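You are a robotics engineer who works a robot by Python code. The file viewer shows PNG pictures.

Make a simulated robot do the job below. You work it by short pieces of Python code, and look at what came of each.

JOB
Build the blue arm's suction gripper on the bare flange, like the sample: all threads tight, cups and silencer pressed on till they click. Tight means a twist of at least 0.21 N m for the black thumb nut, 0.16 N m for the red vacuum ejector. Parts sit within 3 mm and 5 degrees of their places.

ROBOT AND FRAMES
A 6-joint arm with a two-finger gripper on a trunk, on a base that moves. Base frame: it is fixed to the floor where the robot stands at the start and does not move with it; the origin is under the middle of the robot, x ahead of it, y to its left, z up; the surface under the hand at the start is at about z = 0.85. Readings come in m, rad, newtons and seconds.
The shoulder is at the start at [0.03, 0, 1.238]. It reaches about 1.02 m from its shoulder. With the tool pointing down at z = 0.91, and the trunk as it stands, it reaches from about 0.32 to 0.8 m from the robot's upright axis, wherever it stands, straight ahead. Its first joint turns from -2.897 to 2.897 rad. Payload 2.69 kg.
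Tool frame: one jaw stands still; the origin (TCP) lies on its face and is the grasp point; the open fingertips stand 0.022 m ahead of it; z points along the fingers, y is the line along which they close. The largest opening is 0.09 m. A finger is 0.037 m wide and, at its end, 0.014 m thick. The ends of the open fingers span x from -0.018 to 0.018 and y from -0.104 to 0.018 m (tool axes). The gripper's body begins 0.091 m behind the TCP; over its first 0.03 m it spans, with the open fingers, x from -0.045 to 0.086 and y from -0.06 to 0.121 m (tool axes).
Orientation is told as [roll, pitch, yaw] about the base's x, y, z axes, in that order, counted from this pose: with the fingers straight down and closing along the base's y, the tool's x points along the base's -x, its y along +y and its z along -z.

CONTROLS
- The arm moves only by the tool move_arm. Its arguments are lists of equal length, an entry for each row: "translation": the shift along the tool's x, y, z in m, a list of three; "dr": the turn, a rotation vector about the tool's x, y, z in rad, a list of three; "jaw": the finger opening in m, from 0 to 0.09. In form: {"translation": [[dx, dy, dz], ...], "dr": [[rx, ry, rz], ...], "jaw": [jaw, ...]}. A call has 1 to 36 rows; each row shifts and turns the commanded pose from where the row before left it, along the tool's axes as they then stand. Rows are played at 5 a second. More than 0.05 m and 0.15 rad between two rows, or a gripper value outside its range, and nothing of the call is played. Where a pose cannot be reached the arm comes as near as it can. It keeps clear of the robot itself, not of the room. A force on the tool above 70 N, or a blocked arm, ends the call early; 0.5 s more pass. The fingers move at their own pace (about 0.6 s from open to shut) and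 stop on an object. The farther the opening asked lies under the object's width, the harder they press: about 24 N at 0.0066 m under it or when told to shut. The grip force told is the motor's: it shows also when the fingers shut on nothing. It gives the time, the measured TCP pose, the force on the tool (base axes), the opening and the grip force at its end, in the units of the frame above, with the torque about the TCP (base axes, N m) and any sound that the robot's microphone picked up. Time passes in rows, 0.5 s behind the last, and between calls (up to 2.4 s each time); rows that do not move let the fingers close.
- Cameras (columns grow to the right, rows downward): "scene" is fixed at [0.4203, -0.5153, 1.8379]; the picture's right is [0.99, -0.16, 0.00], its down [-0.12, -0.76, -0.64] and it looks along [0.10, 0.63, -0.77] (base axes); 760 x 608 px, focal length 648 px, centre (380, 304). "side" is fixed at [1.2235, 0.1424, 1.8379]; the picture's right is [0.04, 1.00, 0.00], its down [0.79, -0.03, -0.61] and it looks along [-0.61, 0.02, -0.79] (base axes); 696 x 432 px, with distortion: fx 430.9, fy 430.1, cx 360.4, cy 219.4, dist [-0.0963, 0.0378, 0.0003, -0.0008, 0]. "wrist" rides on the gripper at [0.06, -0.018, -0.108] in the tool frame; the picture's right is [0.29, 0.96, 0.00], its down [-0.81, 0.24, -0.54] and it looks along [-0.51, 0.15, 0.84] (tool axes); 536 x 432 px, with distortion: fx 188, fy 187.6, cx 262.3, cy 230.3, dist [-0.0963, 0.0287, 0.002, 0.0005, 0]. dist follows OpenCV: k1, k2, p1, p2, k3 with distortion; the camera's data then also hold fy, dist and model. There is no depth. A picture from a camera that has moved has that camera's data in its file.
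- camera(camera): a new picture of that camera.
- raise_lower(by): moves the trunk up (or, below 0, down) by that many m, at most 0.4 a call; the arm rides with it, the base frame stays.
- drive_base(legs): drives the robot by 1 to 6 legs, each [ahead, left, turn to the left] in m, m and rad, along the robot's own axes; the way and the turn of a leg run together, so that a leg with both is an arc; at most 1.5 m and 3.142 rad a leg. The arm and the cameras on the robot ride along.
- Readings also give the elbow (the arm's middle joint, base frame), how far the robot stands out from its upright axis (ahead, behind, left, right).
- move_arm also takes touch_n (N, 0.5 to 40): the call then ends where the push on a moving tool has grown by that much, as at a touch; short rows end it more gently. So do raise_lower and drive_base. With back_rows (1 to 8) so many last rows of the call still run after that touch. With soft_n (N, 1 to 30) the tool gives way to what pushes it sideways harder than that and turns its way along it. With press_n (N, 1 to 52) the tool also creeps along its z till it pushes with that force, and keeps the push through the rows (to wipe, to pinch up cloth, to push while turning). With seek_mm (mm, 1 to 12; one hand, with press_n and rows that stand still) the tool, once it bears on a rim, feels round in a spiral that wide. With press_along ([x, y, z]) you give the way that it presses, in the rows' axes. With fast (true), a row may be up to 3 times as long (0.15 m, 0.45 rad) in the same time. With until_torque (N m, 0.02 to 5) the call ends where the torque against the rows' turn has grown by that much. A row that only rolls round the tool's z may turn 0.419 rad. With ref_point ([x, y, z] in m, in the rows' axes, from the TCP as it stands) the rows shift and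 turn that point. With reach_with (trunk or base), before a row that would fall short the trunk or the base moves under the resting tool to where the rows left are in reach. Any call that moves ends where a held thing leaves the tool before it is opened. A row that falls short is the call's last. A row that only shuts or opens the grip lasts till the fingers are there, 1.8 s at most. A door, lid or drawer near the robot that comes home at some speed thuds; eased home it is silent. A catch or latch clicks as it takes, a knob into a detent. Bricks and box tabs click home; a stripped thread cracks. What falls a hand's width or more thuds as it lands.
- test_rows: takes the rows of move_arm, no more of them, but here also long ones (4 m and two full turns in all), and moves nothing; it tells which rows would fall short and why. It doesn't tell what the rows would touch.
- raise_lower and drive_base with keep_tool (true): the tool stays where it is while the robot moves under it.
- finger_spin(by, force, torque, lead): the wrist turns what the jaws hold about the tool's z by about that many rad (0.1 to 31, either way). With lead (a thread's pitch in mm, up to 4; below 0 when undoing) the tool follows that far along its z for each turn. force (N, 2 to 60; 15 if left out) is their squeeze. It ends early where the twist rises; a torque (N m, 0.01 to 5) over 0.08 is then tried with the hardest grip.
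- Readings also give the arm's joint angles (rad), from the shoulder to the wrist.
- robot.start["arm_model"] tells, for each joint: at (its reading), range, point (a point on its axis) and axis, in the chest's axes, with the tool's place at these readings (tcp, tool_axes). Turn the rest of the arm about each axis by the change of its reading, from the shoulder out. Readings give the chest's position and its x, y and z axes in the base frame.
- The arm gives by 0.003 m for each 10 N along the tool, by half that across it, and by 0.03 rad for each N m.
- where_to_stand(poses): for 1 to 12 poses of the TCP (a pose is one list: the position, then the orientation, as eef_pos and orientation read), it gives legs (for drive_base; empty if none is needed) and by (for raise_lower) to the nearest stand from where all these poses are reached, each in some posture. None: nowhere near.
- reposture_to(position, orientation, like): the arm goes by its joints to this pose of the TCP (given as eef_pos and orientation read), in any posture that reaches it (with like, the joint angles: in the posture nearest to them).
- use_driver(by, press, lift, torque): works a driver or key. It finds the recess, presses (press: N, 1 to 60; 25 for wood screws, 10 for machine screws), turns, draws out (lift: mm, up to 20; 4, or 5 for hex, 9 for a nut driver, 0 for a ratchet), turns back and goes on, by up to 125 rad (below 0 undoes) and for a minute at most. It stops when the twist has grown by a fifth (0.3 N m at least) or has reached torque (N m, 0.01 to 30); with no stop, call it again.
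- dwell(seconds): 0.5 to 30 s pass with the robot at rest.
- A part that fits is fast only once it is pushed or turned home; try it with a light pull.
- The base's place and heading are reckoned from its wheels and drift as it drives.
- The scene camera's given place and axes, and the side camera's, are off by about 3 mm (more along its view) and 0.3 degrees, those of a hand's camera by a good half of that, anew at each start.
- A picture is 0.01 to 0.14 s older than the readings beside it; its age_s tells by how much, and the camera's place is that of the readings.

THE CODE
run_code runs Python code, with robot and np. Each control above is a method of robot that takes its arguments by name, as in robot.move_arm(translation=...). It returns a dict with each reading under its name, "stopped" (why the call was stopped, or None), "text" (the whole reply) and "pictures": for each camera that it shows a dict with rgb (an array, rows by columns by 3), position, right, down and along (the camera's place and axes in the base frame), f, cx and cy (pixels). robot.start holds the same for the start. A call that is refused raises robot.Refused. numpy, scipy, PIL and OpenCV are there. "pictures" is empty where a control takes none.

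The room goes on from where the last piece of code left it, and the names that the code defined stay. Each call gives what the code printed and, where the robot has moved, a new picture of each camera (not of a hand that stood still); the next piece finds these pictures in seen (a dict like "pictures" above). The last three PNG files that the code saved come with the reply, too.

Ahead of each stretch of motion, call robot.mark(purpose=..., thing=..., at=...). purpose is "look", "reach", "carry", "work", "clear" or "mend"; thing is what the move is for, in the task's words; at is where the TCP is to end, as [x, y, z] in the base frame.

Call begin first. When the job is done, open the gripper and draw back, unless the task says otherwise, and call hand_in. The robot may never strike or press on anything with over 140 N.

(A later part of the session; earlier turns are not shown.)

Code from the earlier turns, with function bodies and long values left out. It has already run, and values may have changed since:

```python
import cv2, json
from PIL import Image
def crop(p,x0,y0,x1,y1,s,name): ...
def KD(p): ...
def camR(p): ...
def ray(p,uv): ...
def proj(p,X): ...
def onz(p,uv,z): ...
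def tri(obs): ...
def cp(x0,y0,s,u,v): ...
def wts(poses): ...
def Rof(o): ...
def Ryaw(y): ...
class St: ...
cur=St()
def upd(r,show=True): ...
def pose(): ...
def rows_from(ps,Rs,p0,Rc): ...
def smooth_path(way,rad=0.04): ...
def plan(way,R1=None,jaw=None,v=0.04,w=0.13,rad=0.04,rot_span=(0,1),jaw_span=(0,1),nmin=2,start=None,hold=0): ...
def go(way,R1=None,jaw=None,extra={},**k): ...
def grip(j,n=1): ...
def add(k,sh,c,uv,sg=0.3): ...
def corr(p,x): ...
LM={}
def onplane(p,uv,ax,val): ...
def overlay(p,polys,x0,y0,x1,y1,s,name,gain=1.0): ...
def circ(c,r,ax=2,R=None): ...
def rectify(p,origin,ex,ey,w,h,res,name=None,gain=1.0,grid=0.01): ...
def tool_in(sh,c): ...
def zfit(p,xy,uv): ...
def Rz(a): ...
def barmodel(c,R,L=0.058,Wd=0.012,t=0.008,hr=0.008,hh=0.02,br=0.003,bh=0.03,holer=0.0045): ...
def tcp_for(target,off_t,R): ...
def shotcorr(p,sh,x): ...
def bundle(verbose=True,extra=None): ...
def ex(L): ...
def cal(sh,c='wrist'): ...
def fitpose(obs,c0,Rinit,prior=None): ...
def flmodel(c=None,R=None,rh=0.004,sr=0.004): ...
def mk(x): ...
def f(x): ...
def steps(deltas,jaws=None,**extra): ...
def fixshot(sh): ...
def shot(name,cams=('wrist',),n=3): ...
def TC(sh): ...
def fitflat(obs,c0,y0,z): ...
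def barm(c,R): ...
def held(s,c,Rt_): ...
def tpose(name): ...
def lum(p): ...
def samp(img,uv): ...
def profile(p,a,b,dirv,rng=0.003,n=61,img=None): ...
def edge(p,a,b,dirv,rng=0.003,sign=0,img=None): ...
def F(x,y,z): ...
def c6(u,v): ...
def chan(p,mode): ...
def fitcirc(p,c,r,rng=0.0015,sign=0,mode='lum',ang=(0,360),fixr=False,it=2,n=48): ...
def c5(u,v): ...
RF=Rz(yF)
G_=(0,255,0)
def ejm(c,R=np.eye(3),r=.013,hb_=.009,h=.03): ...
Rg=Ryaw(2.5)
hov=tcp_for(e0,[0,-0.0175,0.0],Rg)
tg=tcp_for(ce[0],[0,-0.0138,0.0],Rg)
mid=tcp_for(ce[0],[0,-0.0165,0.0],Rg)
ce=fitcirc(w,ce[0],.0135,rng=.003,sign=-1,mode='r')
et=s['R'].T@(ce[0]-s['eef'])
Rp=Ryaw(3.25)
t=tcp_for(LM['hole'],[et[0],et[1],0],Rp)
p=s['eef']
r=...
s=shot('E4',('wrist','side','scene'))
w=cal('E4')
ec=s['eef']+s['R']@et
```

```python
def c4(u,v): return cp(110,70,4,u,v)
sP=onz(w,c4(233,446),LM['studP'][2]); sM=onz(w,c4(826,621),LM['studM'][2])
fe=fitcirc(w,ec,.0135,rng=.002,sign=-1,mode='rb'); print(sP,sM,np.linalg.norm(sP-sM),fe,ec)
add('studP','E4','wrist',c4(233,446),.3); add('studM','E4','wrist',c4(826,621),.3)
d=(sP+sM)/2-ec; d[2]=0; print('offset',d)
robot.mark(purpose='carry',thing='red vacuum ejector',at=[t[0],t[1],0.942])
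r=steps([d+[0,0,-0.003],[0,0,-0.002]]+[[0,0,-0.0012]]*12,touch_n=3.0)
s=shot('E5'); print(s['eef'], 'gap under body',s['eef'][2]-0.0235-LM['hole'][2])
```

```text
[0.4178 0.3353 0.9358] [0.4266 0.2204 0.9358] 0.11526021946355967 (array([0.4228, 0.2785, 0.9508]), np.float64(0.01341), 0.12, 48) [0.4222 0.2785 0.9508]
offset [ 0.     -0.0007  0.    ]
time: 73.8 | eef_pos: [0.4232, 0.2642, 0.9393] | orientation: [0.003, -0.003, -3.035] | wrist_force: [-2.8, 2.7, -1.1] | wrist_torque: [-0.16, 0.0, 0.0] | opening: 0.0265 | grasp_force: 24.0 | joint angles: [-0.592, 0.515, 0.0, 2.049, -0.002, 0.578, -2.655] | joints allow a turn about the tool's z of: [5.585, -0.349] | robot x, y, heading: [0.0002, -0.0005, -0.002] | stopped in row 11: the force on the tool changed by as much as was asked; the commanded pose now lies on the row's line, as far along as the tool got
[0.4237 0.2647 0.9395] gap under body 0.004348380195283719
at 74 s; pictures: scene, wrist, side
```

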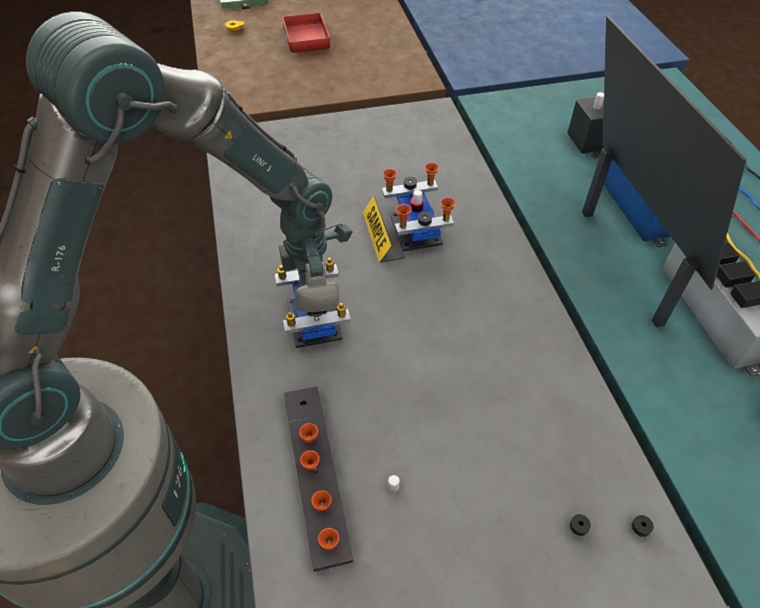

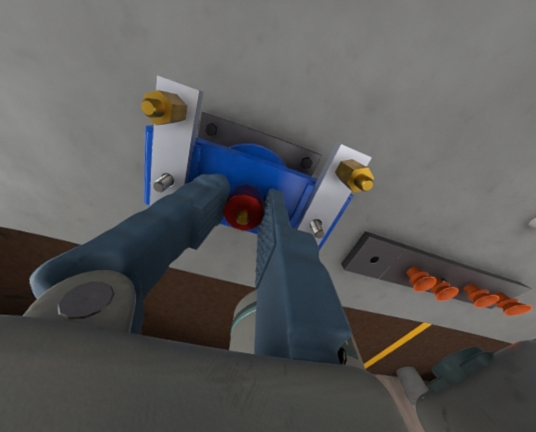

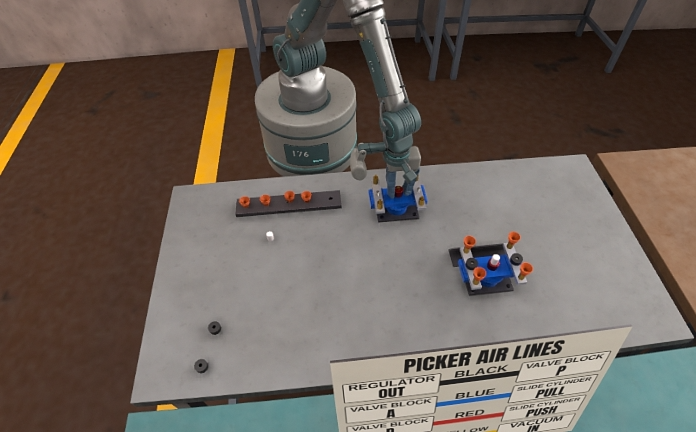

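```python
def turn(ang,ref,rate=0.3,jaw=None,**extra):
    n=int(np.ceil(abs(ang)/rate))+1; wts_=np.ones(n); wts_[[0,-1]]=0.5; a=ang*wts_/wts_.sum()
    j=cur.jaw if jaw is None else jaw
    r=robot.move_arm(translation=[[0,0,0]]*n,dr=[[0,0,float(x)] for x in a],jaw=[j]*n,ref_point=list(ref),**extra); cur.jaw=j
    return upd(r)
def axis_at(ref): p,R=pose(); return p+R@np.array(ref)
refE=[0,-0.013,0.015]
robot.mark(purpose='work',thing='red vacuum ejector',at=(LM['hole']+[0,0.013,0.026]).tolist())
try: r=turn(2.7,refE,press_n=3,until_torque=0.15)
except robot.Refused as e: print('refused',e)
print(axis_at(refE),LM['hole'])
```

```text
refused row 2 steps farther than a row can; nothing moved
[0.4218 0.2771 0.9243] [0.4223 0.2775 0.9117]
at 74 s; pictures: scene, wrist, side
```

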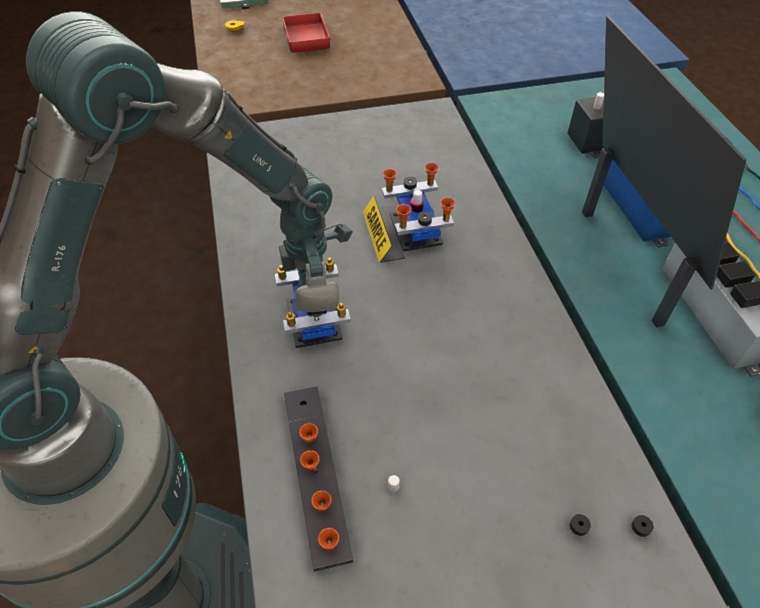

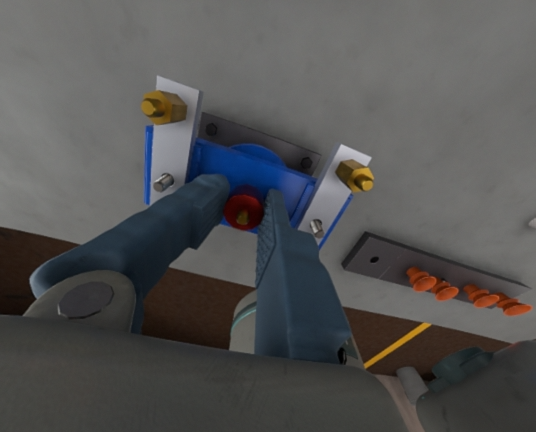

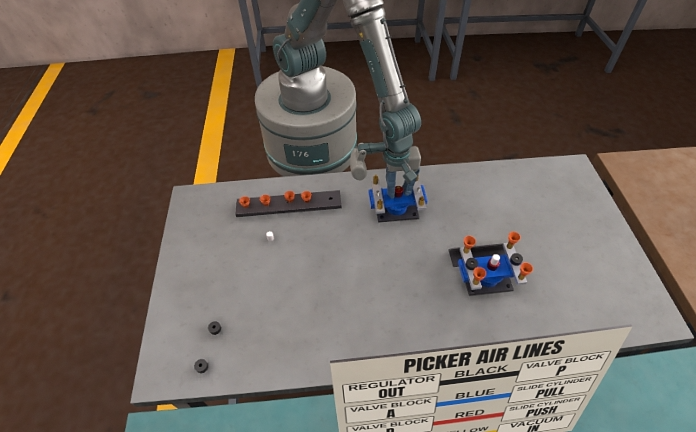

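```python
r=turn(2.7,refE,rate=0.148,press_n=3,until_torque=0.15)
print(axis_at(refE),LM['hole'])
s=shot('E6'); print(s['eef'])
crop(s['wrist'],190,160,310,250,10,'a.png')
```

```text
time: 78.2 | eef_pos: [0.4163, 0.2887, 0.9396] | orientation: [0.002, 0.003, 0.55] | wrist_force: [-2.0, 2.8, 1.4] | wrist_torque: [0.02, 0.01, 0.03] | opening: 0.0258 | grasp_force: 23.8 | joint angles: [-0.642, 0.529, 0.0, 2.026, 0.003, 0.586, 0.087] | joints allow a turn about the tool's z of: [2.793, -2.967] | robot x, y, heading: [0.0002, -0.0005, -0.002]
[0.423  0.2776 0.9246] [0.4223 0.2775 0.9117]
[0.4162 0.2884 0.9397]
at 78 s; pictures: scene, wrist, side, a.png
```

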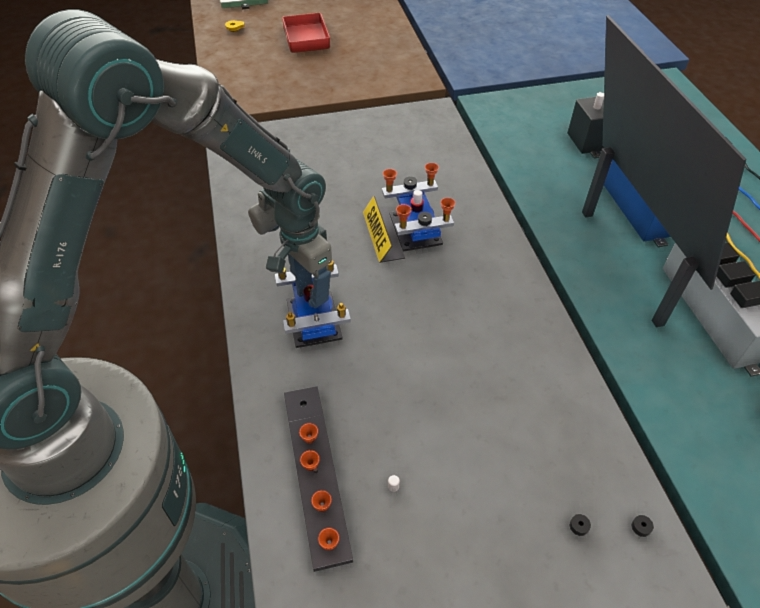

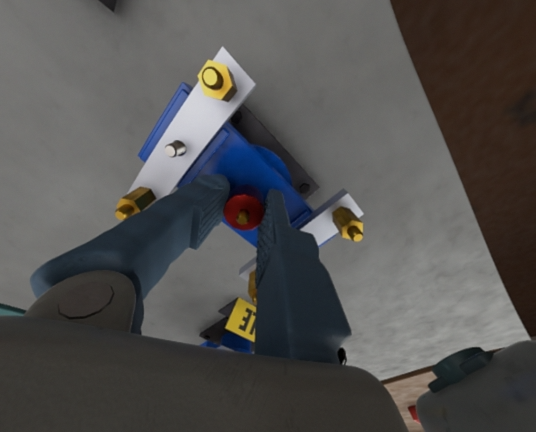

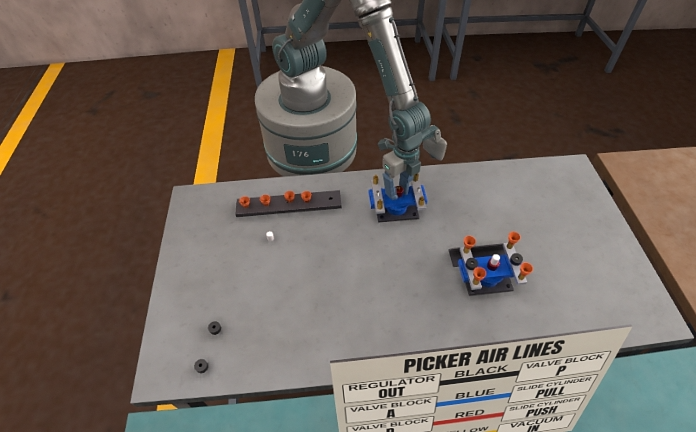

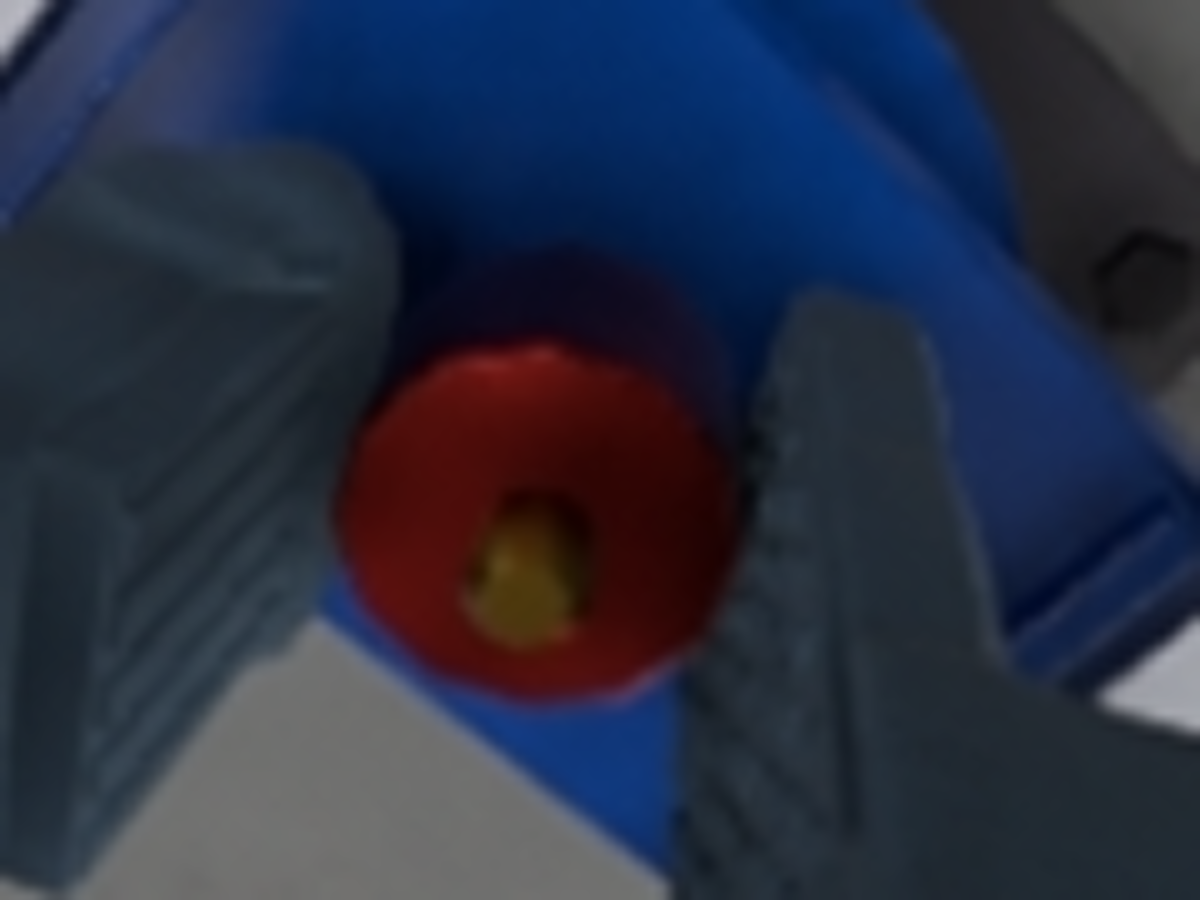

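```python
def F(x,y,z): return LM['hole']+RF@np.array([x,y,z])
BARB={'bMn':(-.046,-.058),'bMf':(.046,-.058),'bPn':(-.046,.058),'bPf':(.046,.058)}
for k,(x,y) in BARB.items(): LM[k]=F(x,y,.0405)
def tiles(items,name,half=0.008,res=0.00005,gain=1.1):
    ims=[]
    for p_,c,rr in items:
        im=rectify(p_,np.array(c)+[-half,half,0],[1,0,0],[0,-1,0],2*half,2*half,res,None,gain,grid=0)
        m=int(half/res); cv2.circle(im,(m,m),int(rr/res),(0,255,0),1); ims.append(im)
    while len(ims)%4: ims.append(ims[0]*0)
    Image.fromarray(np.vstack([np.hstack(ims[i:i+4]) for i in range(0,len(ims),4)])).save(name)
it=[];FIT={}
for nm,ks in(('E4',['studM','studP','bMf','bPf']),('E5',['studM','studP','bMf','bPf']),('E6',['studM','bMn','bMf','bPn'])):
    w_=cal(nm)
    for k in ks:
        f_=fitcirc(w_,LM[k],.0031,rng=.0012,fixr=True); FIT[nm,k]=f_; print(nm,k,f_); it.append((w_,f_[0],.0031))
tiles(it,'a.png')
```

```text
E4 studM (array([0.4258, 0.2203, 0.9358]), 0.0031, 0.326, 35)
E4 studP (array([0.4177, 0.3361, 0.9358]), 0.0031, 0.237, 42)
E4 bMf (array([0.4725, 0.2234, 0.9522]), 0.0031, 0.171, 47)
E4 bPf (array([0.4638, 0.339 , 0.9522]), 0.0031, 0.2, 36)
E5 studM (array([0.4268, 0.2196, 0.9358]), 0.0031, 0.281, 37)
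E5 studP (array([0.4185, 0.335 , 0.9358]), 0.0031, 0.149, 41)
E5 bMf (array([0.4727, 0.2235, 0.9522]), 0.0031, 0.223, 48)
E5 bPf (array([0.4646, 0.3376, 0.9522]), 0.0031, 0.239, 35)
E6 studM (array([0.4268, 0.2198, 0.9358]), 0.0031, 0.071, 34)
E6 bMn (array([0.3819, 0.2169, 0.9522]), 0.0031, 0.201, 48)
E6 bMf (array([0.474 , 0.2228, 0.9522]), 0.0031, 0.189, 36)
E6 bPn (array([0.3736, 0.3317, 0.9522]), 0.0031, 0.357, 30)
at 78 s; pictures: a.png
```

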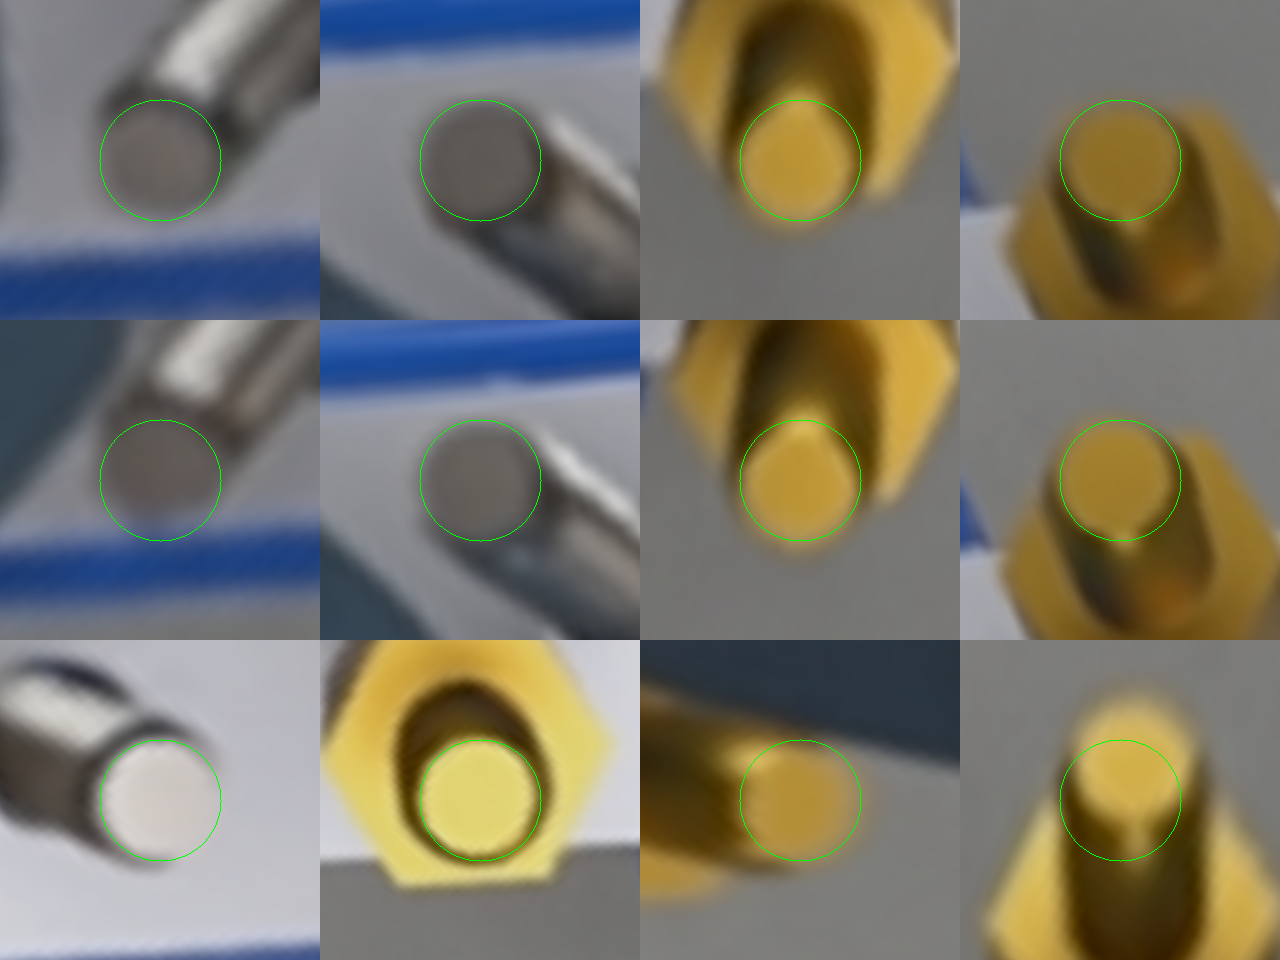

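```python
robot.mark(purpose='work',thing='red vacuum ejector',at=cur.r['eef_pos'])
r=upd(robot.finger_spin(by=0.25,force=15,lead=1.0)); cur.jaw=r['opening']
print({k:v for k,v in r.items() if k not in('text','pictures')})
s=shot('E7'); print(s['eef'],s['R'].T@(LM['hole']-s['eef']))
```

```text
time: 80.2 | eef_pos: [0.4161, 0.2902, 0.939] | orientation: [0.003, -0.003, 0.302] | wrist_force: [1.0, 5.9, -0.5] | mean force: [4.02, 6.16, -0.02] | wrist_torque: [0.09, 0.0, 0.02] | opening: 0.0413 | grasp_force: 0.0 | joint angles: [-0.642, 0.525, 0.0, 2.032, 0.005, 0.576, 0.335] | robot x, y, heading: [0.0002, -0.0005, -0.002] | fingers rolled: 0.244 | strokes: 1
{'stopped': None, 'time': 80.2, 'eef_pos': [0.4161, 0.2902, 0.939], 'orientation': [0.003, -0.003, 0.302], 'wrist_force': [1.0, 5.9, -0.5], 'mean force': [4.02, 6.16, -0.02], 'wrist_torque': [0.09, 0.0, 0.02], 'opening': 0.0413, 'grasp_force': 0.0, 'joint angles': [-0.642, 0.525, 0.0, 2.032, 0.005, 0.576, 0.335], 'elbow': [0.2202, 0.1416, 1.4706], 'trunk travel left (down, up)': [-0.208, 0.332], 'robot x, y, heading': [0.0002, -0.0005, -0.002], 'stands out': [0.478, 0.27, 0.42, 0.27], 'chest position': [0.0028, 0.0028, 1.138], 'chest axes': [[1.0, 0.0002, -0.0023], [-0.0002, 1.0, -0.0023], [0.0023, 0.0023, 1.0]], 'fingers rolled': 0.244, 'strokes': 1}
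[0.4158 0.2897 0.9394] [-0.0024 -0.0137  0.0277]
at 80 s; pictures: scene, wrist, side
```

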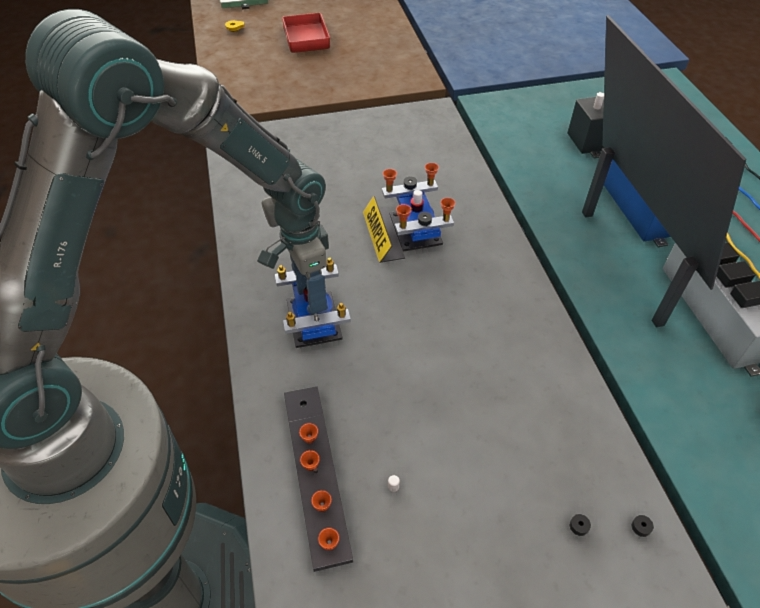

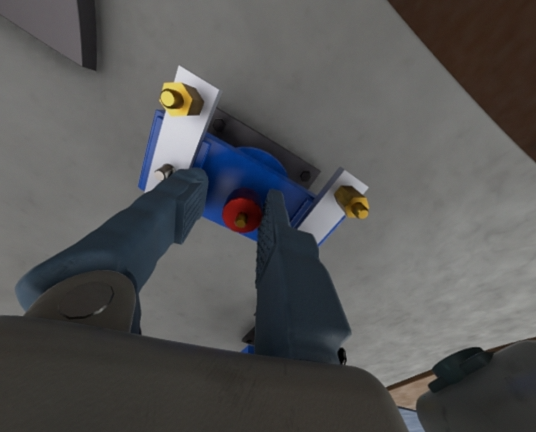

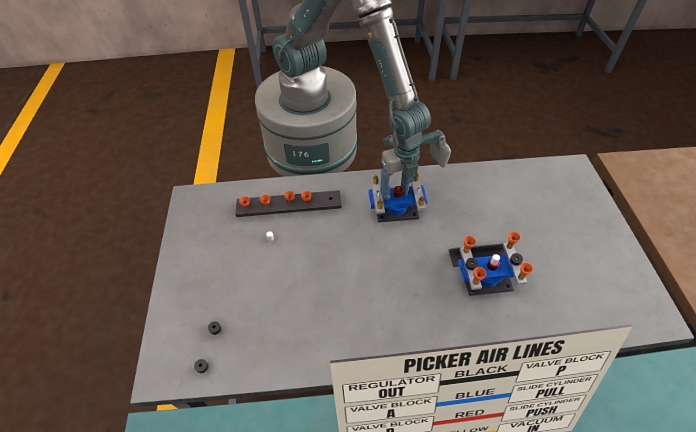

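```python
for nm in('E3','E4','E5','E6','E7'):
    print(nm,fitcirc(TC(nm),[-0.001,-0.013,0.003],.0135,rng=.003,sign=-1,mode='rb'))
print(s['R'].T@(LM['studM']-s['eef']))
crop(s['wrist'],130,140,310,260,7,'a.png')
ss=robot.camera(camera='side')['pictures']['side']; crop(ss,365,150,440,225,13,'b.png')
```

```text
E3 (array([ 0.0001, -0.0131,  0.003 ]), np.float64(0.01357), 0.144, 48)
E4 (array([ 0.0004, -0.013 ,  0.003 ]), np.float64(0.01338), 0.123, 48)
E5 (array([-0.    , -0.0131,  0.003 ]), np.float64(0.01337), 0.127, 48)
E6 (array([-0.0001, -0.0128,  0.003 ]), np.float64(0.01346), 0.109, 48)
E7 (array([-0.0027, -0.0134,  0.003 ]), np.float64(0.0134), 0.106, 48)
[ 0.0105 -0.0699  0.0033]
at 80 s; pictures: a.png, b.png
```

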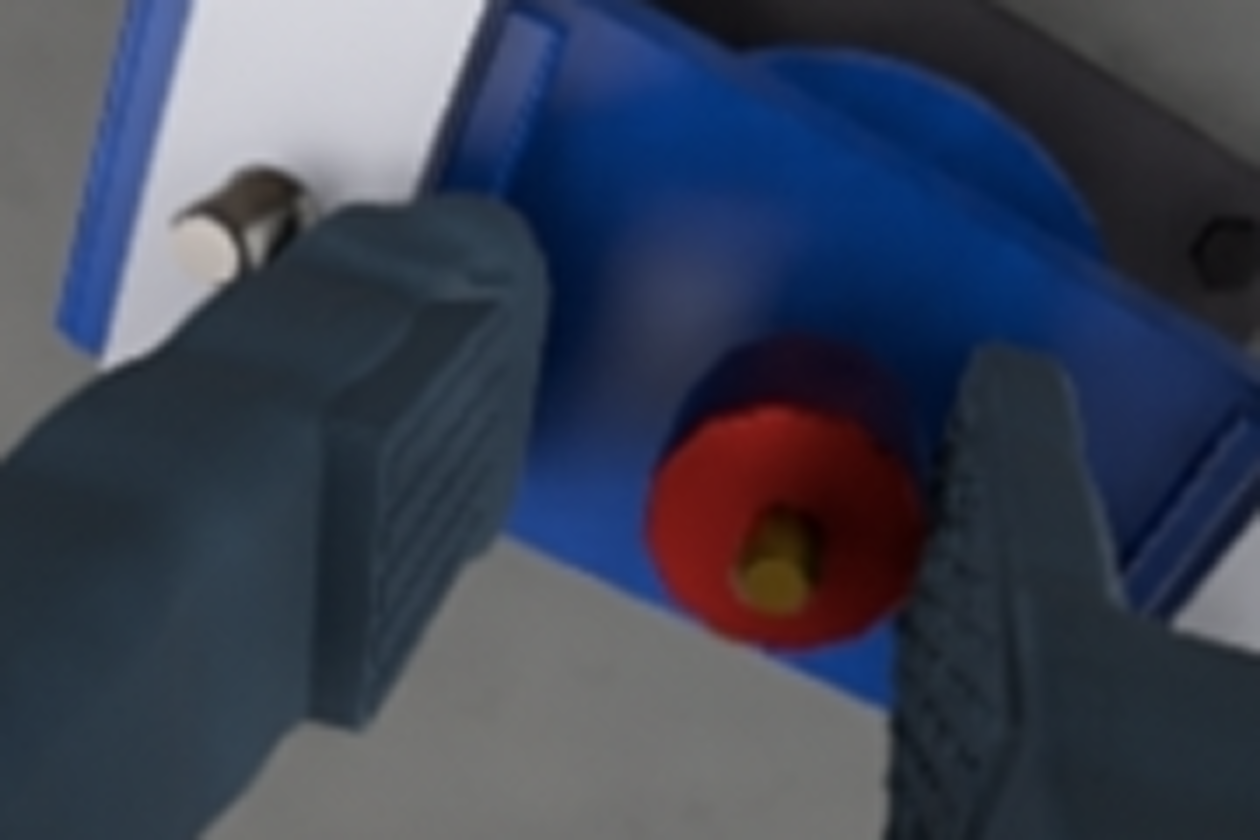

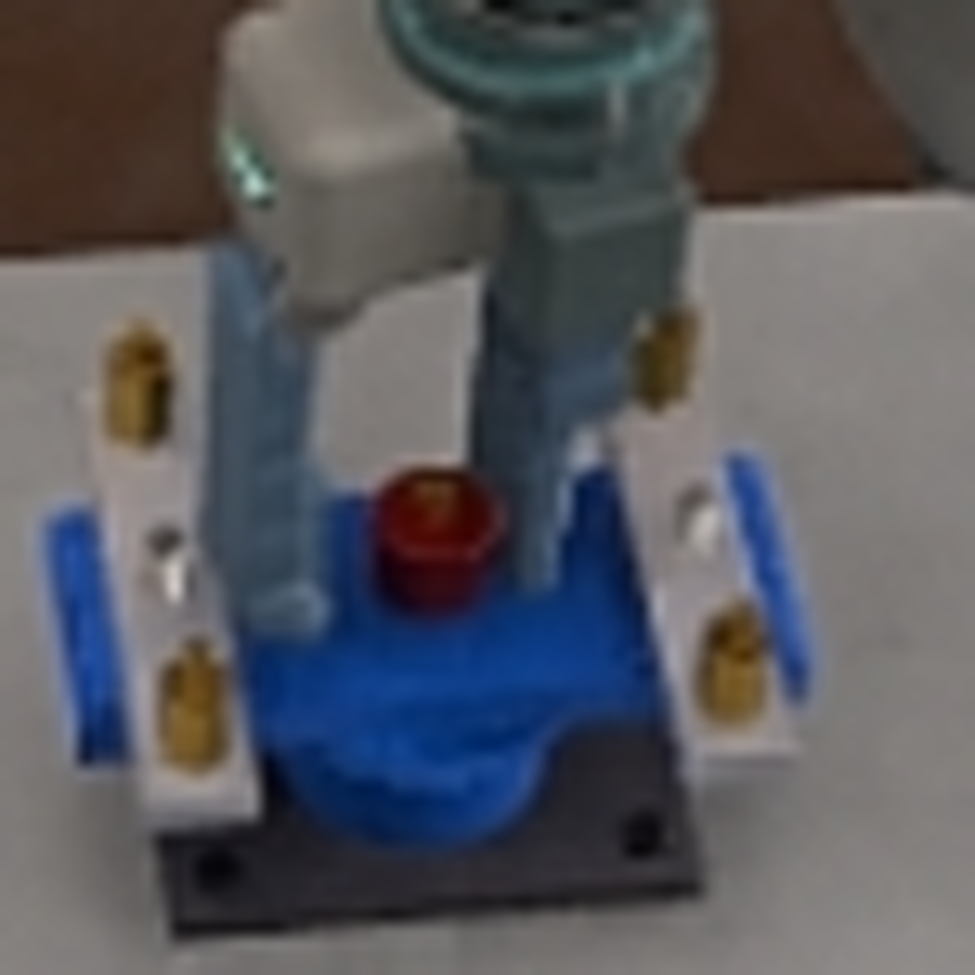

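```python
def wind_back(ang,ref,jaw,shift,open_first=True,rate=0.4):
    n=int(np.ceil(abs(ang)/rate))+1; wts_=np.ones(n); wts_[[0,-1]]=0.5; a=-ang*wts_/wts_.sum()
    T=([[0,0,0]] if open_first else [])+[list(map(float,shift))]+[[0,0,0]]*(n+1)
    Dr=([[0,0,0]] if open_first else [])+[[0,0,0]]*2+[[0,0,float(x)] for x in a]
    r=robot.move_arm(translation=T,dr=Dr,jaw=[jaw]*len(T),ref_point=list(ref),fast=True); cur.jaw=jaw
    return upd(r)
robot.mark(purpose='work',thing='red vacuum ejector',at=(LM['hole']+[0.001,-0.016,0.028]).tolist())
r=wind_back(2.9,[0,-0.0158,0.015],0.032,[-0.0027,0.0033,-0.0003],open_first=False)
s=shot('E8'); fe=fitcirc(TC('E8'),[0,-0.0158,0.003],.0135,rng=.003,sign=-1,mode='rb'); print(fe,s['eef'],s['R'].T@(LM['hole']-s['eef']))
```

```text
time: 82.9 | eef_pos: [0.424, 0.2616, 0.9387] | orientation: [0.0, 0.002, -3.078] | wrist_force: [-0.1, 0.5, -0.8] | wrist_torque: [0.01, -0.01, 0.01] | opening: 0.0321 | grasp_force: 0.1 | joint angles: [-0.586, 0.511, 0.0, 2.061, -0.003, 0.564, -2.616] | joints allow a turn about the tool's z of: [5.585, -0.349] | robot x, y, heading: [0.0002, -0.0005, -0.002]
(array([-0.0011, -0.0164,  0.003 ]), np.float64(0.01345), 0.126, 48) [0.424  0.2617 0.9391] [-0.0008 -0.016   0.0274]
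at 83 s; pictures: scene, wrist, side
```

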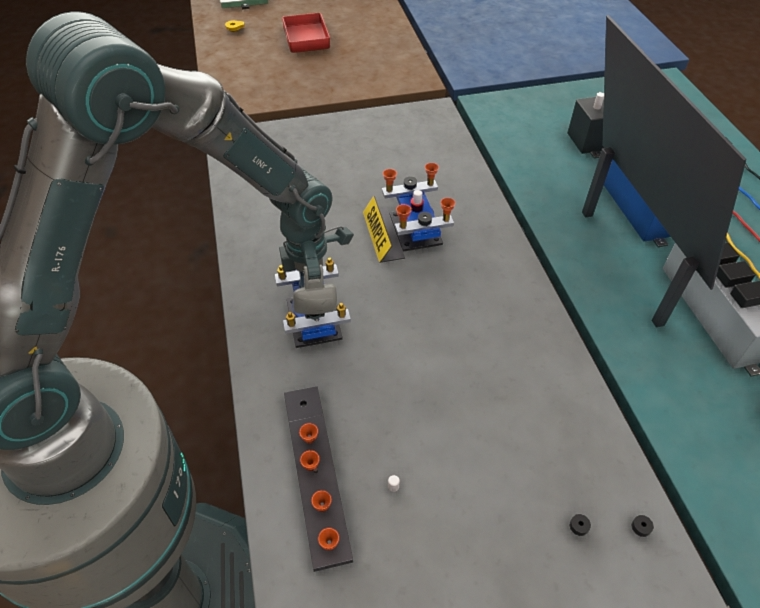

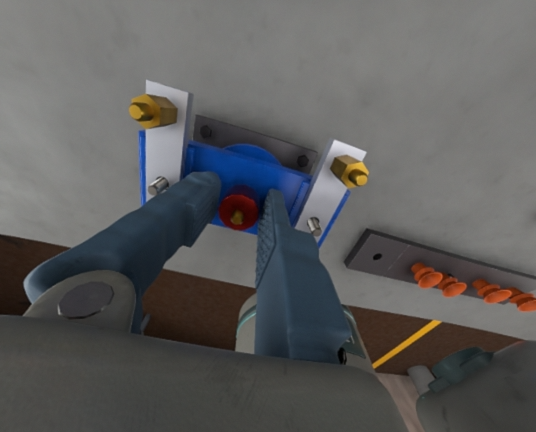

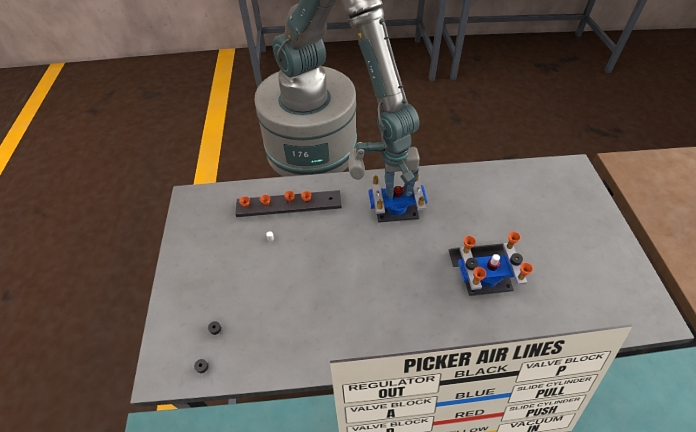

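```python
def regrip(shift,jaw):
    r=robot.move_arm(translation=[list(map(float,shift)),[0,0,0]],dr=[[0,0,0]]*2,jaw=[cur.jaw,jaw]); cur.jaw=jaw
    return upd(r)
def axis_torque(r,ref):
    R=Rof(r['orientation']); f=np.array(r.get('mean force',r['wrist_force']))
    return (np.array(r['wrist_torque'])-np.cross(R@np.array(ref),f))[2]
r=regrip([-0.0009,-0.003,0],0.0238)
refE=[0,-0.0132,0.015]
r=turn(5.15,refE,rate=0.148,press_n=2.5,until_torque=0.14)
print(axis_at(refE),axis_torque(r,refE))
s=shot('E9'); fe=fitcirc(TC('E9'),[0,-0.013,0.003],.0135,rng=.003,sign=-1,mode='rb'); print(fe,s['eef'],s['R'].T@(LM['hole']-s['eef']))
```

```text
time: 84.0 | eef_pos: [0.4221, 0.2653, 0.9394] | orientation: [0.007, 0.002, -3.081] | wrist_force: [0.8, 1.9, -0.4] | wrist_torque: [-0.13, -0.06, 0.01] | opening: 0.0268 | grasp_force: 10.3 | joint angles: [-0.595, 0.515, 0.0, 2.056, -0.012, 0.569, -2.599] | joints allow a turn about the tool's z of: [5.585, -0.349] | robot x, y, heading: [0.0002, -0.0005, -0.002]
time: 93.6 | eef_pos: [0.4349, 0.2725, 0.9375] | orientation: [0.005, 0.008, -1.951] | wrist_force: [2.3, 3.0, 2.9] | wrist_torque: [-0.01, 0.0, -0.01] | opening: 0.0268 | grasp_force: 10.7 | joint angles: [-0.592, 0.538, 0.0, 2.016, 0.002, 0.578, 2.543] | joints allow a turn about the tool's z of: [0.349, -5.411] | robot x, y, heading: [0.0002, -0.0005, -0.002]
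[0.4228 0.2775 0.9224] 0.03788869461393371
(array([-0.0006, -0.013 ,  0.003 ]), np.float64(0.01349), 0.136, 48) [0.4352 0.273  0.9378] [-0.0008 -0.0138  0.0261]
at 94 s; pictures: scene, wrist, side
```

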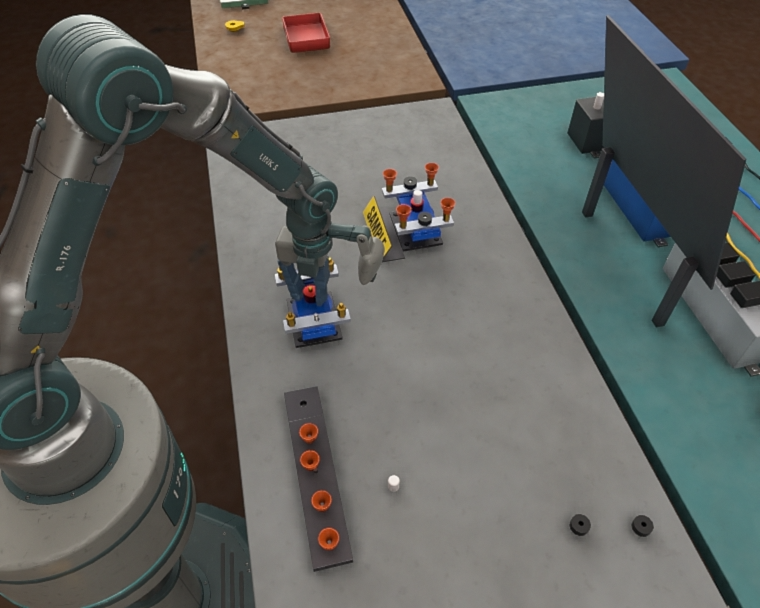

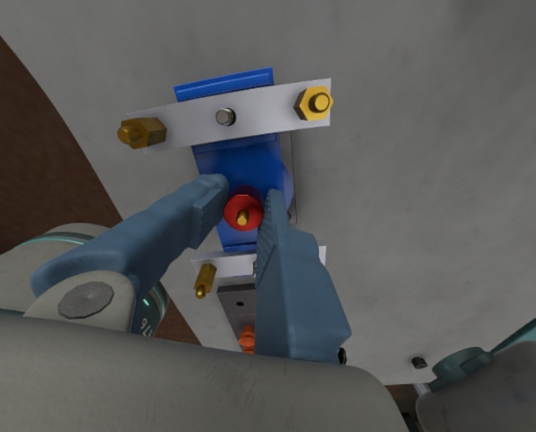

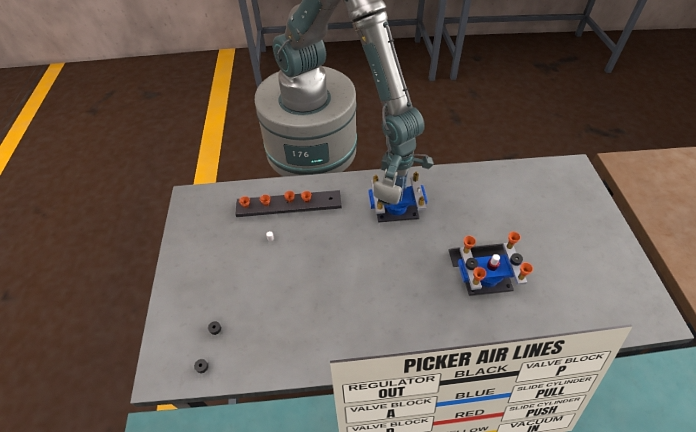

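```python
def level_dr(R,gain=0.7):
    rv=np.cross(R[:,2],[0,0,-1.]); return (R.T@rv*gain)
def regrip(shift,jaw,dr=(0,0,0)):
    r=robot.move_arm(translation=[list(map(float,shift)),[0,0,0]],dr=[list(map(float,dr)),[0,0,0]],jaw=[cur.jaw,jaw]); cur.jaw=jaw
    return upd(r)
def ej_stroke(tag,back=5.15):
    r=wind_back(back,[0,-0.0158,0.015],0.032,[0,0.0026,-0.0008])
    s=shot(tag+'a'); fe=fitcirc(TC(s),[0,-0.0158,0.003],.0135,rng=.003,sign=-1,mode='rb'); print(fe,s['eef'],s['ori'],s['R'].T@(LM['hole']-s['eef']))
    sh=fe[0]-[0,-0.0134,0.003]; assert np.abs(sh).max()<0.005
    r=regrip(sh,0.0238,level_dr(s['R']))
    r=turn(back,refE,rate=0.148,press_n=2.5,until_torque=0.14)
    print(axis_at(refE),axis_torque(r,refE))
    s=shot(tag+'b'); fe=fitcirc(TC(s),[0,-0.013,0.003],.0135,rng=.003,sign=-1,mode='rb'); print(fe,s['eef'],s['R'].T@(LM['hole']-s['eef']))
    return r
r=ej_stroke('E10')
```

```text
time: 98.3 | eef_pos: [0.4225, 0.2599, 0.937] | orientation: [-0.002, -0.002, -3.079] | wrist_force: [-0.8, 0.2, 0.3] | wrist_torque: [0.0, -0.02, 0.0] | opening: 0.0318 | grasp_force: 0.0 | joint angles: [-0.585, 0.515, 0.0, 2.063, 0.005, 0.56, -2.623] | joints allow a turn about the tool's z of: [5.585, -0.349] | robot x, y, heading: [0.0002, -0.0005, -0.002]
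(array([-0.0004, -0.0164,  0.003 ]), np.float64(0.01347), 0.143, 48) [0.4232 0.2603 0.9374] [-0.0017 -0.002  -3.0797] [ 0.0002 -0.0172  0.0257]
time: 99.8 | eef_pos: [0.4218, 0.2654, 0.9368] | orientation: [0.002, -0.001, -3.081] | wrist_force: [0.7, 1.6, 0.9] | wrist_torque: [-0.01, -0.03, 0.0] | opening: 0.0267 | grasp_force: 9.5 | joint angles: [-0.593, 0.52, 0.0, 2.054, -0.002, 0.565, -2.608] | joints allow a turn about the tool's z of: [5.585, -0.349] | robot x, y, heading: [0.0002, -0.0005, -0.002]
time: 109.6 | eef_pos: [0.4338, 0.2718, 0.9361] | orientation: [0.005, 0.005, -1.951] | wrist_force: [1.7, -0.4, 3.3] | wrist_torque: [0.02, -0.01, -0.03] | opening: 0.0266 | grasp_force: 9.1 | joint angles: [-0.593, 0.543, 0.0, 2.016, -0.002, 0.574, 2.546] | joints allow a turn about the tool's z of: [0.349, -5.411] | robot x, y, heading: [0.0002, -0.0005, -0.002]
[0.4216 0.2767 0.921 ] -0.026464656108567207
(array([-0.0012, -0.013 ,  0.003 ]), np.float64(0.0136), 0.128, 48) [0.4344 0.2728 0.9359] [-0.0002 -0.0132  0.0242]
at 110 s; pictures: scene, wrist, side
```

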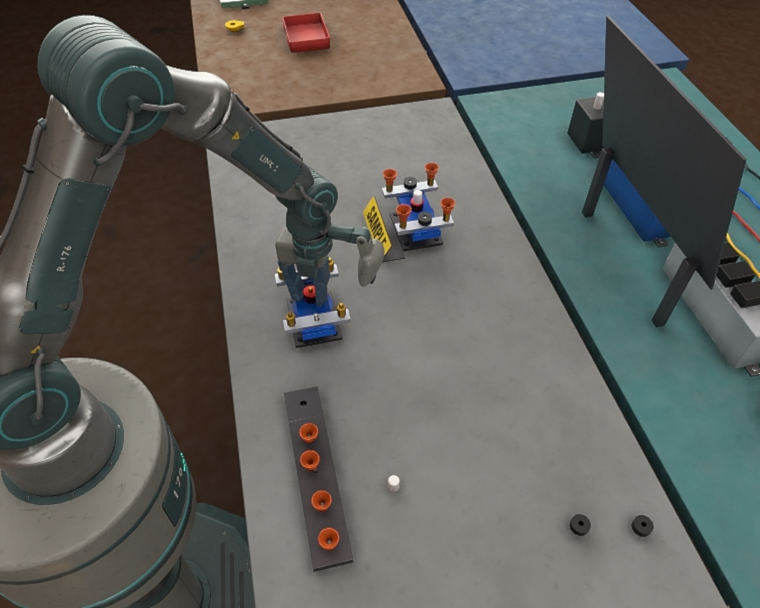

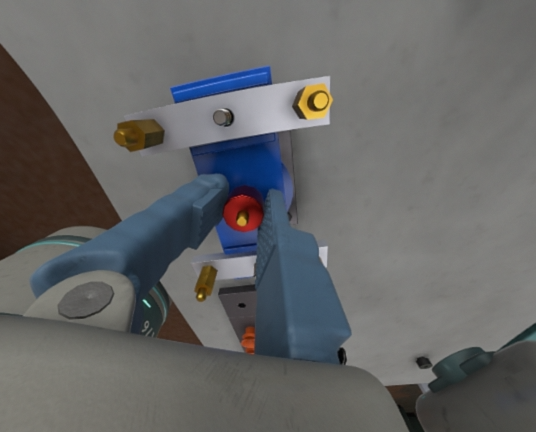

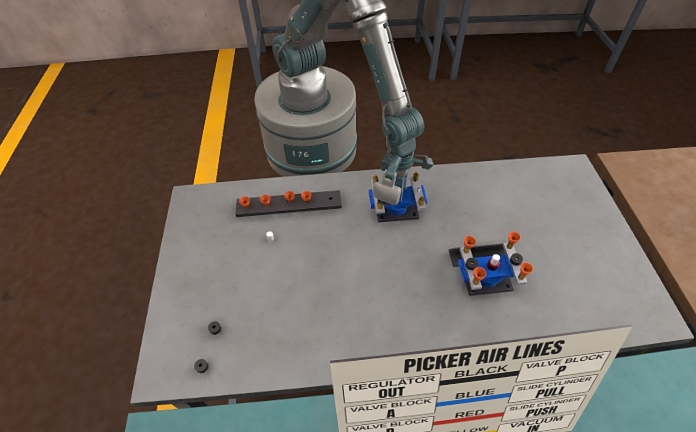

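```python
def ej_stroke(tag,zg,back=5.15):
    r=wind_back(back,[0,-0.0158,0.015],0.032,[0,0.0026,-(zg-pose()[0][2])-0.001])
    s=shot(tag+'a'); fe=fitcirc(TC(s),[0,-0.0158,0.003],.0135,rng=.003,sign=-1,mode='rb'); print(fe,s['eef'],s['ori'],s['R'].T@(LM['hole']-s['eef']))
    sh=fe[0]-[0,-0.0135,0.003]; sh[2]=np.clip(s['eef'][2]-zg,-.001,.001)*0.7; assert np.abs(sh).max()<0.005
    r=regrip(sh,0.0238,level_dr(s['R']))
    r=turn(back,refE,rate=0.148,press_n=2.0,until_torque=0.14)
    print(axis_at(refE),axis_torque(r,refE))
    s=shot(tag+'b'); fe=fitcirc(TC(s),[0,-0.013,0.003],.0135,rng=.003,sign=-1,mode='rb'); print(fe,s['eef'],s['R'].T@(LM['hole']-s['eef']))
    return r
r=ej_stroke('E11',0.9378)
```

```text
time: 114.2 | eef_pos: [0.4221, 0.2627, 0.9358] | orientation: [-0.001, 0.003, -3.074] | wrist_force: [0.7, 0.2, 0.1] | wrist_torque: [0.01, 0.02, -0.03] | opening: 0.0319 | grasp_force: 0.0 | joint angles: [-0.588, 0.515, 0.0, 2.066, -0.002, 0.553, -2.616] | joints allow a turn about the tool's z of: [5.585, -0.349] | robot x, y, heading: [0.0002, -0.0005, -0.002]
(array([ 0.0003, -0.0162,  0.003 ]), np.float64(0.01358), 0.141, 48) [0.4226 0.2623 0.9363] [-0.0009  0.0027 -3.0754] [ 0.0006 -0.0152  0.0246]
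time: 115.7 | eef_pos: [0.4224, 0.2639, 0.938] | orientation: [0.005, 0.002, -3.082] | wrist_force: [0.8, 1.0, 1.6] | wrist_torque: [-0.04, -0.03, 0.02] | opening: 0.027 | grasp_force: 9.5 | joint angles: [-0.595, 0.518, 0.0, 2.058, -0.009, 0.564, -2.597] | joints allow a turn about the tool's z of: [5.585, -0.349] | robot x, y, heading: [0.0002, -0.0005, -0.002]
time: 125.5 | eef_pos: [0.4336, 0.2727, 0.9351] | orientation: [0.005, 0.004, -1.953] | wrist_force: [3.8, 1.8, 0.5] | wrist_torque: [0.07, 0.02, 0.0] | opening: 0.0262 | grasp_force: 9.2 | joint angles: [-0.593, 0.543, 0.0, 2.016, -0.002, 0.576, 2.548] | joints allow a turn about the tool's z of: [0.349, -5.411] | robot x, y, heading: [0.0002, -0.0005, -0.002]
[0.4214 0.2777 0.92  ] 0.04069353010040721
(array([-0.0005, -0.013 ,  0.003 ]), np.float64(0.01344), 0.138, 48) [0.4341 0.2728 0.9354] [-0.0001 -0.0129  0.0236]
at 125 s; pictures: scene, wrist, side
```

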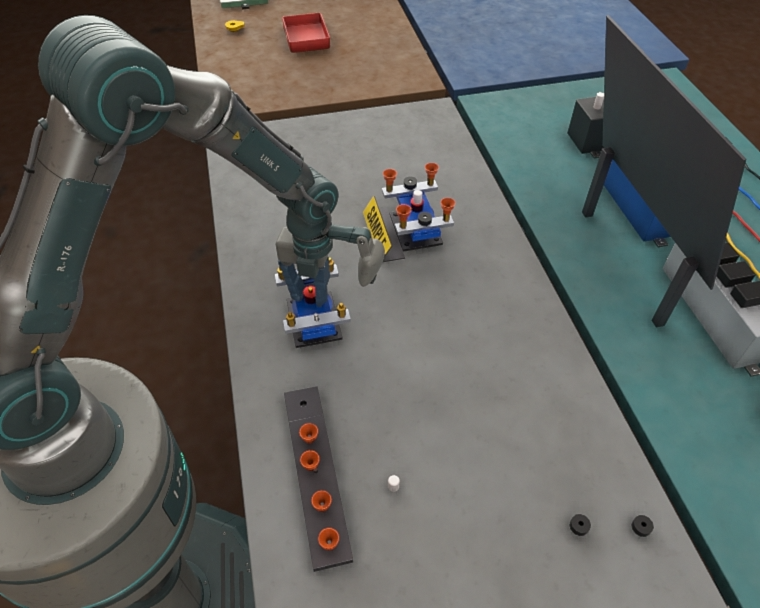

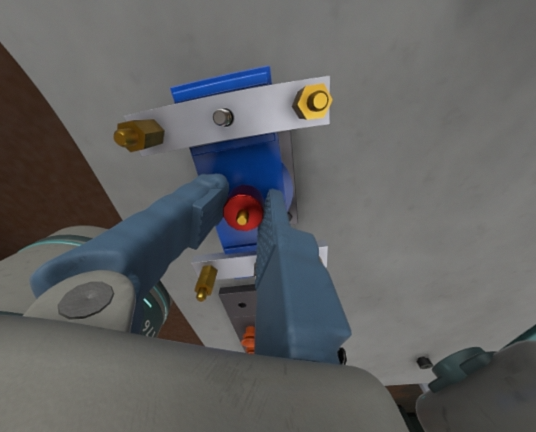

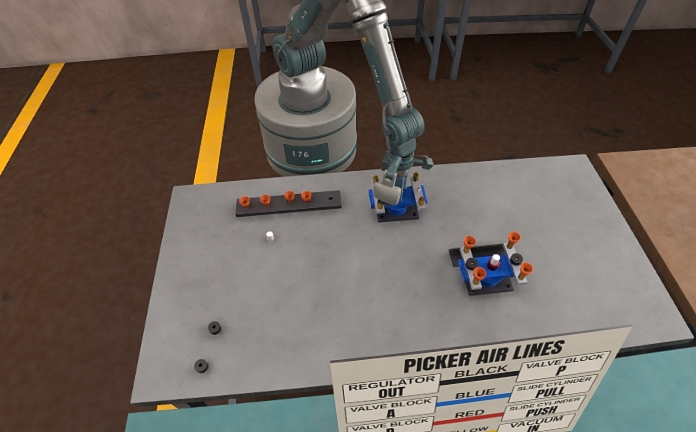

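```python
def turn(ang,ref,rate=0.148,jaw=None,lead=0.0,**extra):
    n=min(36,int(np.ceil(abs(ang)/rate))+1); wts_=np.ones(n); wts_[[0,-1]]=0.5; a=ang*wts_/wts_.sum()
    j=cur.jaw if jaw is None else jaw
    r=robot.move_arm(translation=[[0,0,float(x*lead/2/np.pi)] for x in a],dr=[[0,0,float(x)] for x in a],jaw=[j]*n,ref_point=list(ref),**extra); cur.jaw=j
    return upd(r)
def ej_stroke(tag,zg,back=5.15):
    r=wind_back(back,[0,-0.0158,0.015],0.032,[0,0.0026,-(zg-pose()[0][2])-0.0005])
    s=shot(tag+'a'); fe=fitcirc(TC(s),[0,-0.0158,0.004],.0135,rng=.003,sign=-1,mode='rb'); print(fe,s['eef'],s['ori'],s['R'].T@(LM['hole']-s['eef']))
    sh=fe[0]-[0,-0.0135,0.004]; sh[2]=np.clip(s['eef'][2]-zg,-.001,.001)*0.7; assert np.abs(sh).max()<0.005
    r=regrip(sh,0.0238,level_dr(s['R']))
    r=turn(back,refE,rate=0.148,lead=0.0012,until_torque=0.13)
    print(axis_at(refE),axis_torque(r,refE))
    s=shot(tag+'b'); fe=fitcirc(TC(s),[0,-0.013,0.003],.0135,rng=.003,sign=-1,mode='rb'); print(fe,s['eef'],s['R'].T@(LM['hole']-s['eef']))
    return r
r=ej_stroke('E12',0.9372)
```

```text
time: 129.8 | eef_pos: [0.4227, 0.2601, 0.9374] | orientation: [-0.002, -0.005, -3.079] | wrist_force: [-0.3, -0.3, 0.3] | wrist_torque: [-0.02, -0.03, -0.01] | opening: 0.0316 | grasp_force: 0.1 | joint angles: [-0.585, 0.517, 0.0, 2.061, 0.005, 0.564, -2.623] | joints allow a turn about the tool's z of: [5.585, -0.349] | robot x, y, heading: [0.0002, -0.0005, -0.002]
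(array([ 0.0007, -0.0166,  0.004 ]), np.float64(0.01345), 0.146, 48) [0.4235 0.2601 0.9376] [-0.0009 -0.0049 -3.0791] [-0.     -0.0174  0.0259]
time: 130.7 | eef_pos: [0.4214, 0.2657, 0.9357] | orientation: [0.008, 0.001, -3.082] | wrist_force: [-3.0, 0.6, 2.1] | wrist_torque: [-0.03, 0.02, 0.01] | opening: 0.0268 | grasp_force: 9.6 | joint angles: [-0.597, 0.522, 0.0, 2.056, -0.014, 0.564, -2.594] | joints allow a turn about the tool's z of: [5.585, -0.349] | robot x, y, heading: [0.0002, -0.0005, -0.002]
time: 141.3 | eef_pos: [0.4343, 0.2719, 0.9355] | orientation: [0.005, 0.002, -1.946] | wrist_force: [1.2, 1.7, -2.6] | wrist_torque: [-0.05, -0.12, -0.01] | opening: 0.0268 | grasp_force: 9.3 | joint angles: [-0.595, 0.541, 0.0, 2.016, -0.007, 0.576, 2.546] | joints allow a turn about the tool's z of: [0.349, -5.585] | robot x, y, heading: [0.0002, -0.0005, -0.002]
[0.4221 0.2767 0.9204] 0.016546601579833654
(array([ 0.0003, -0.0131,  0.003 ]), np.float64(0.01329), 0.153, 48) [0.4349 0.273  0.9356] [-0.0005 -0.0136  0.0238]
at 141 s; pictures: scene, wrist, side
```

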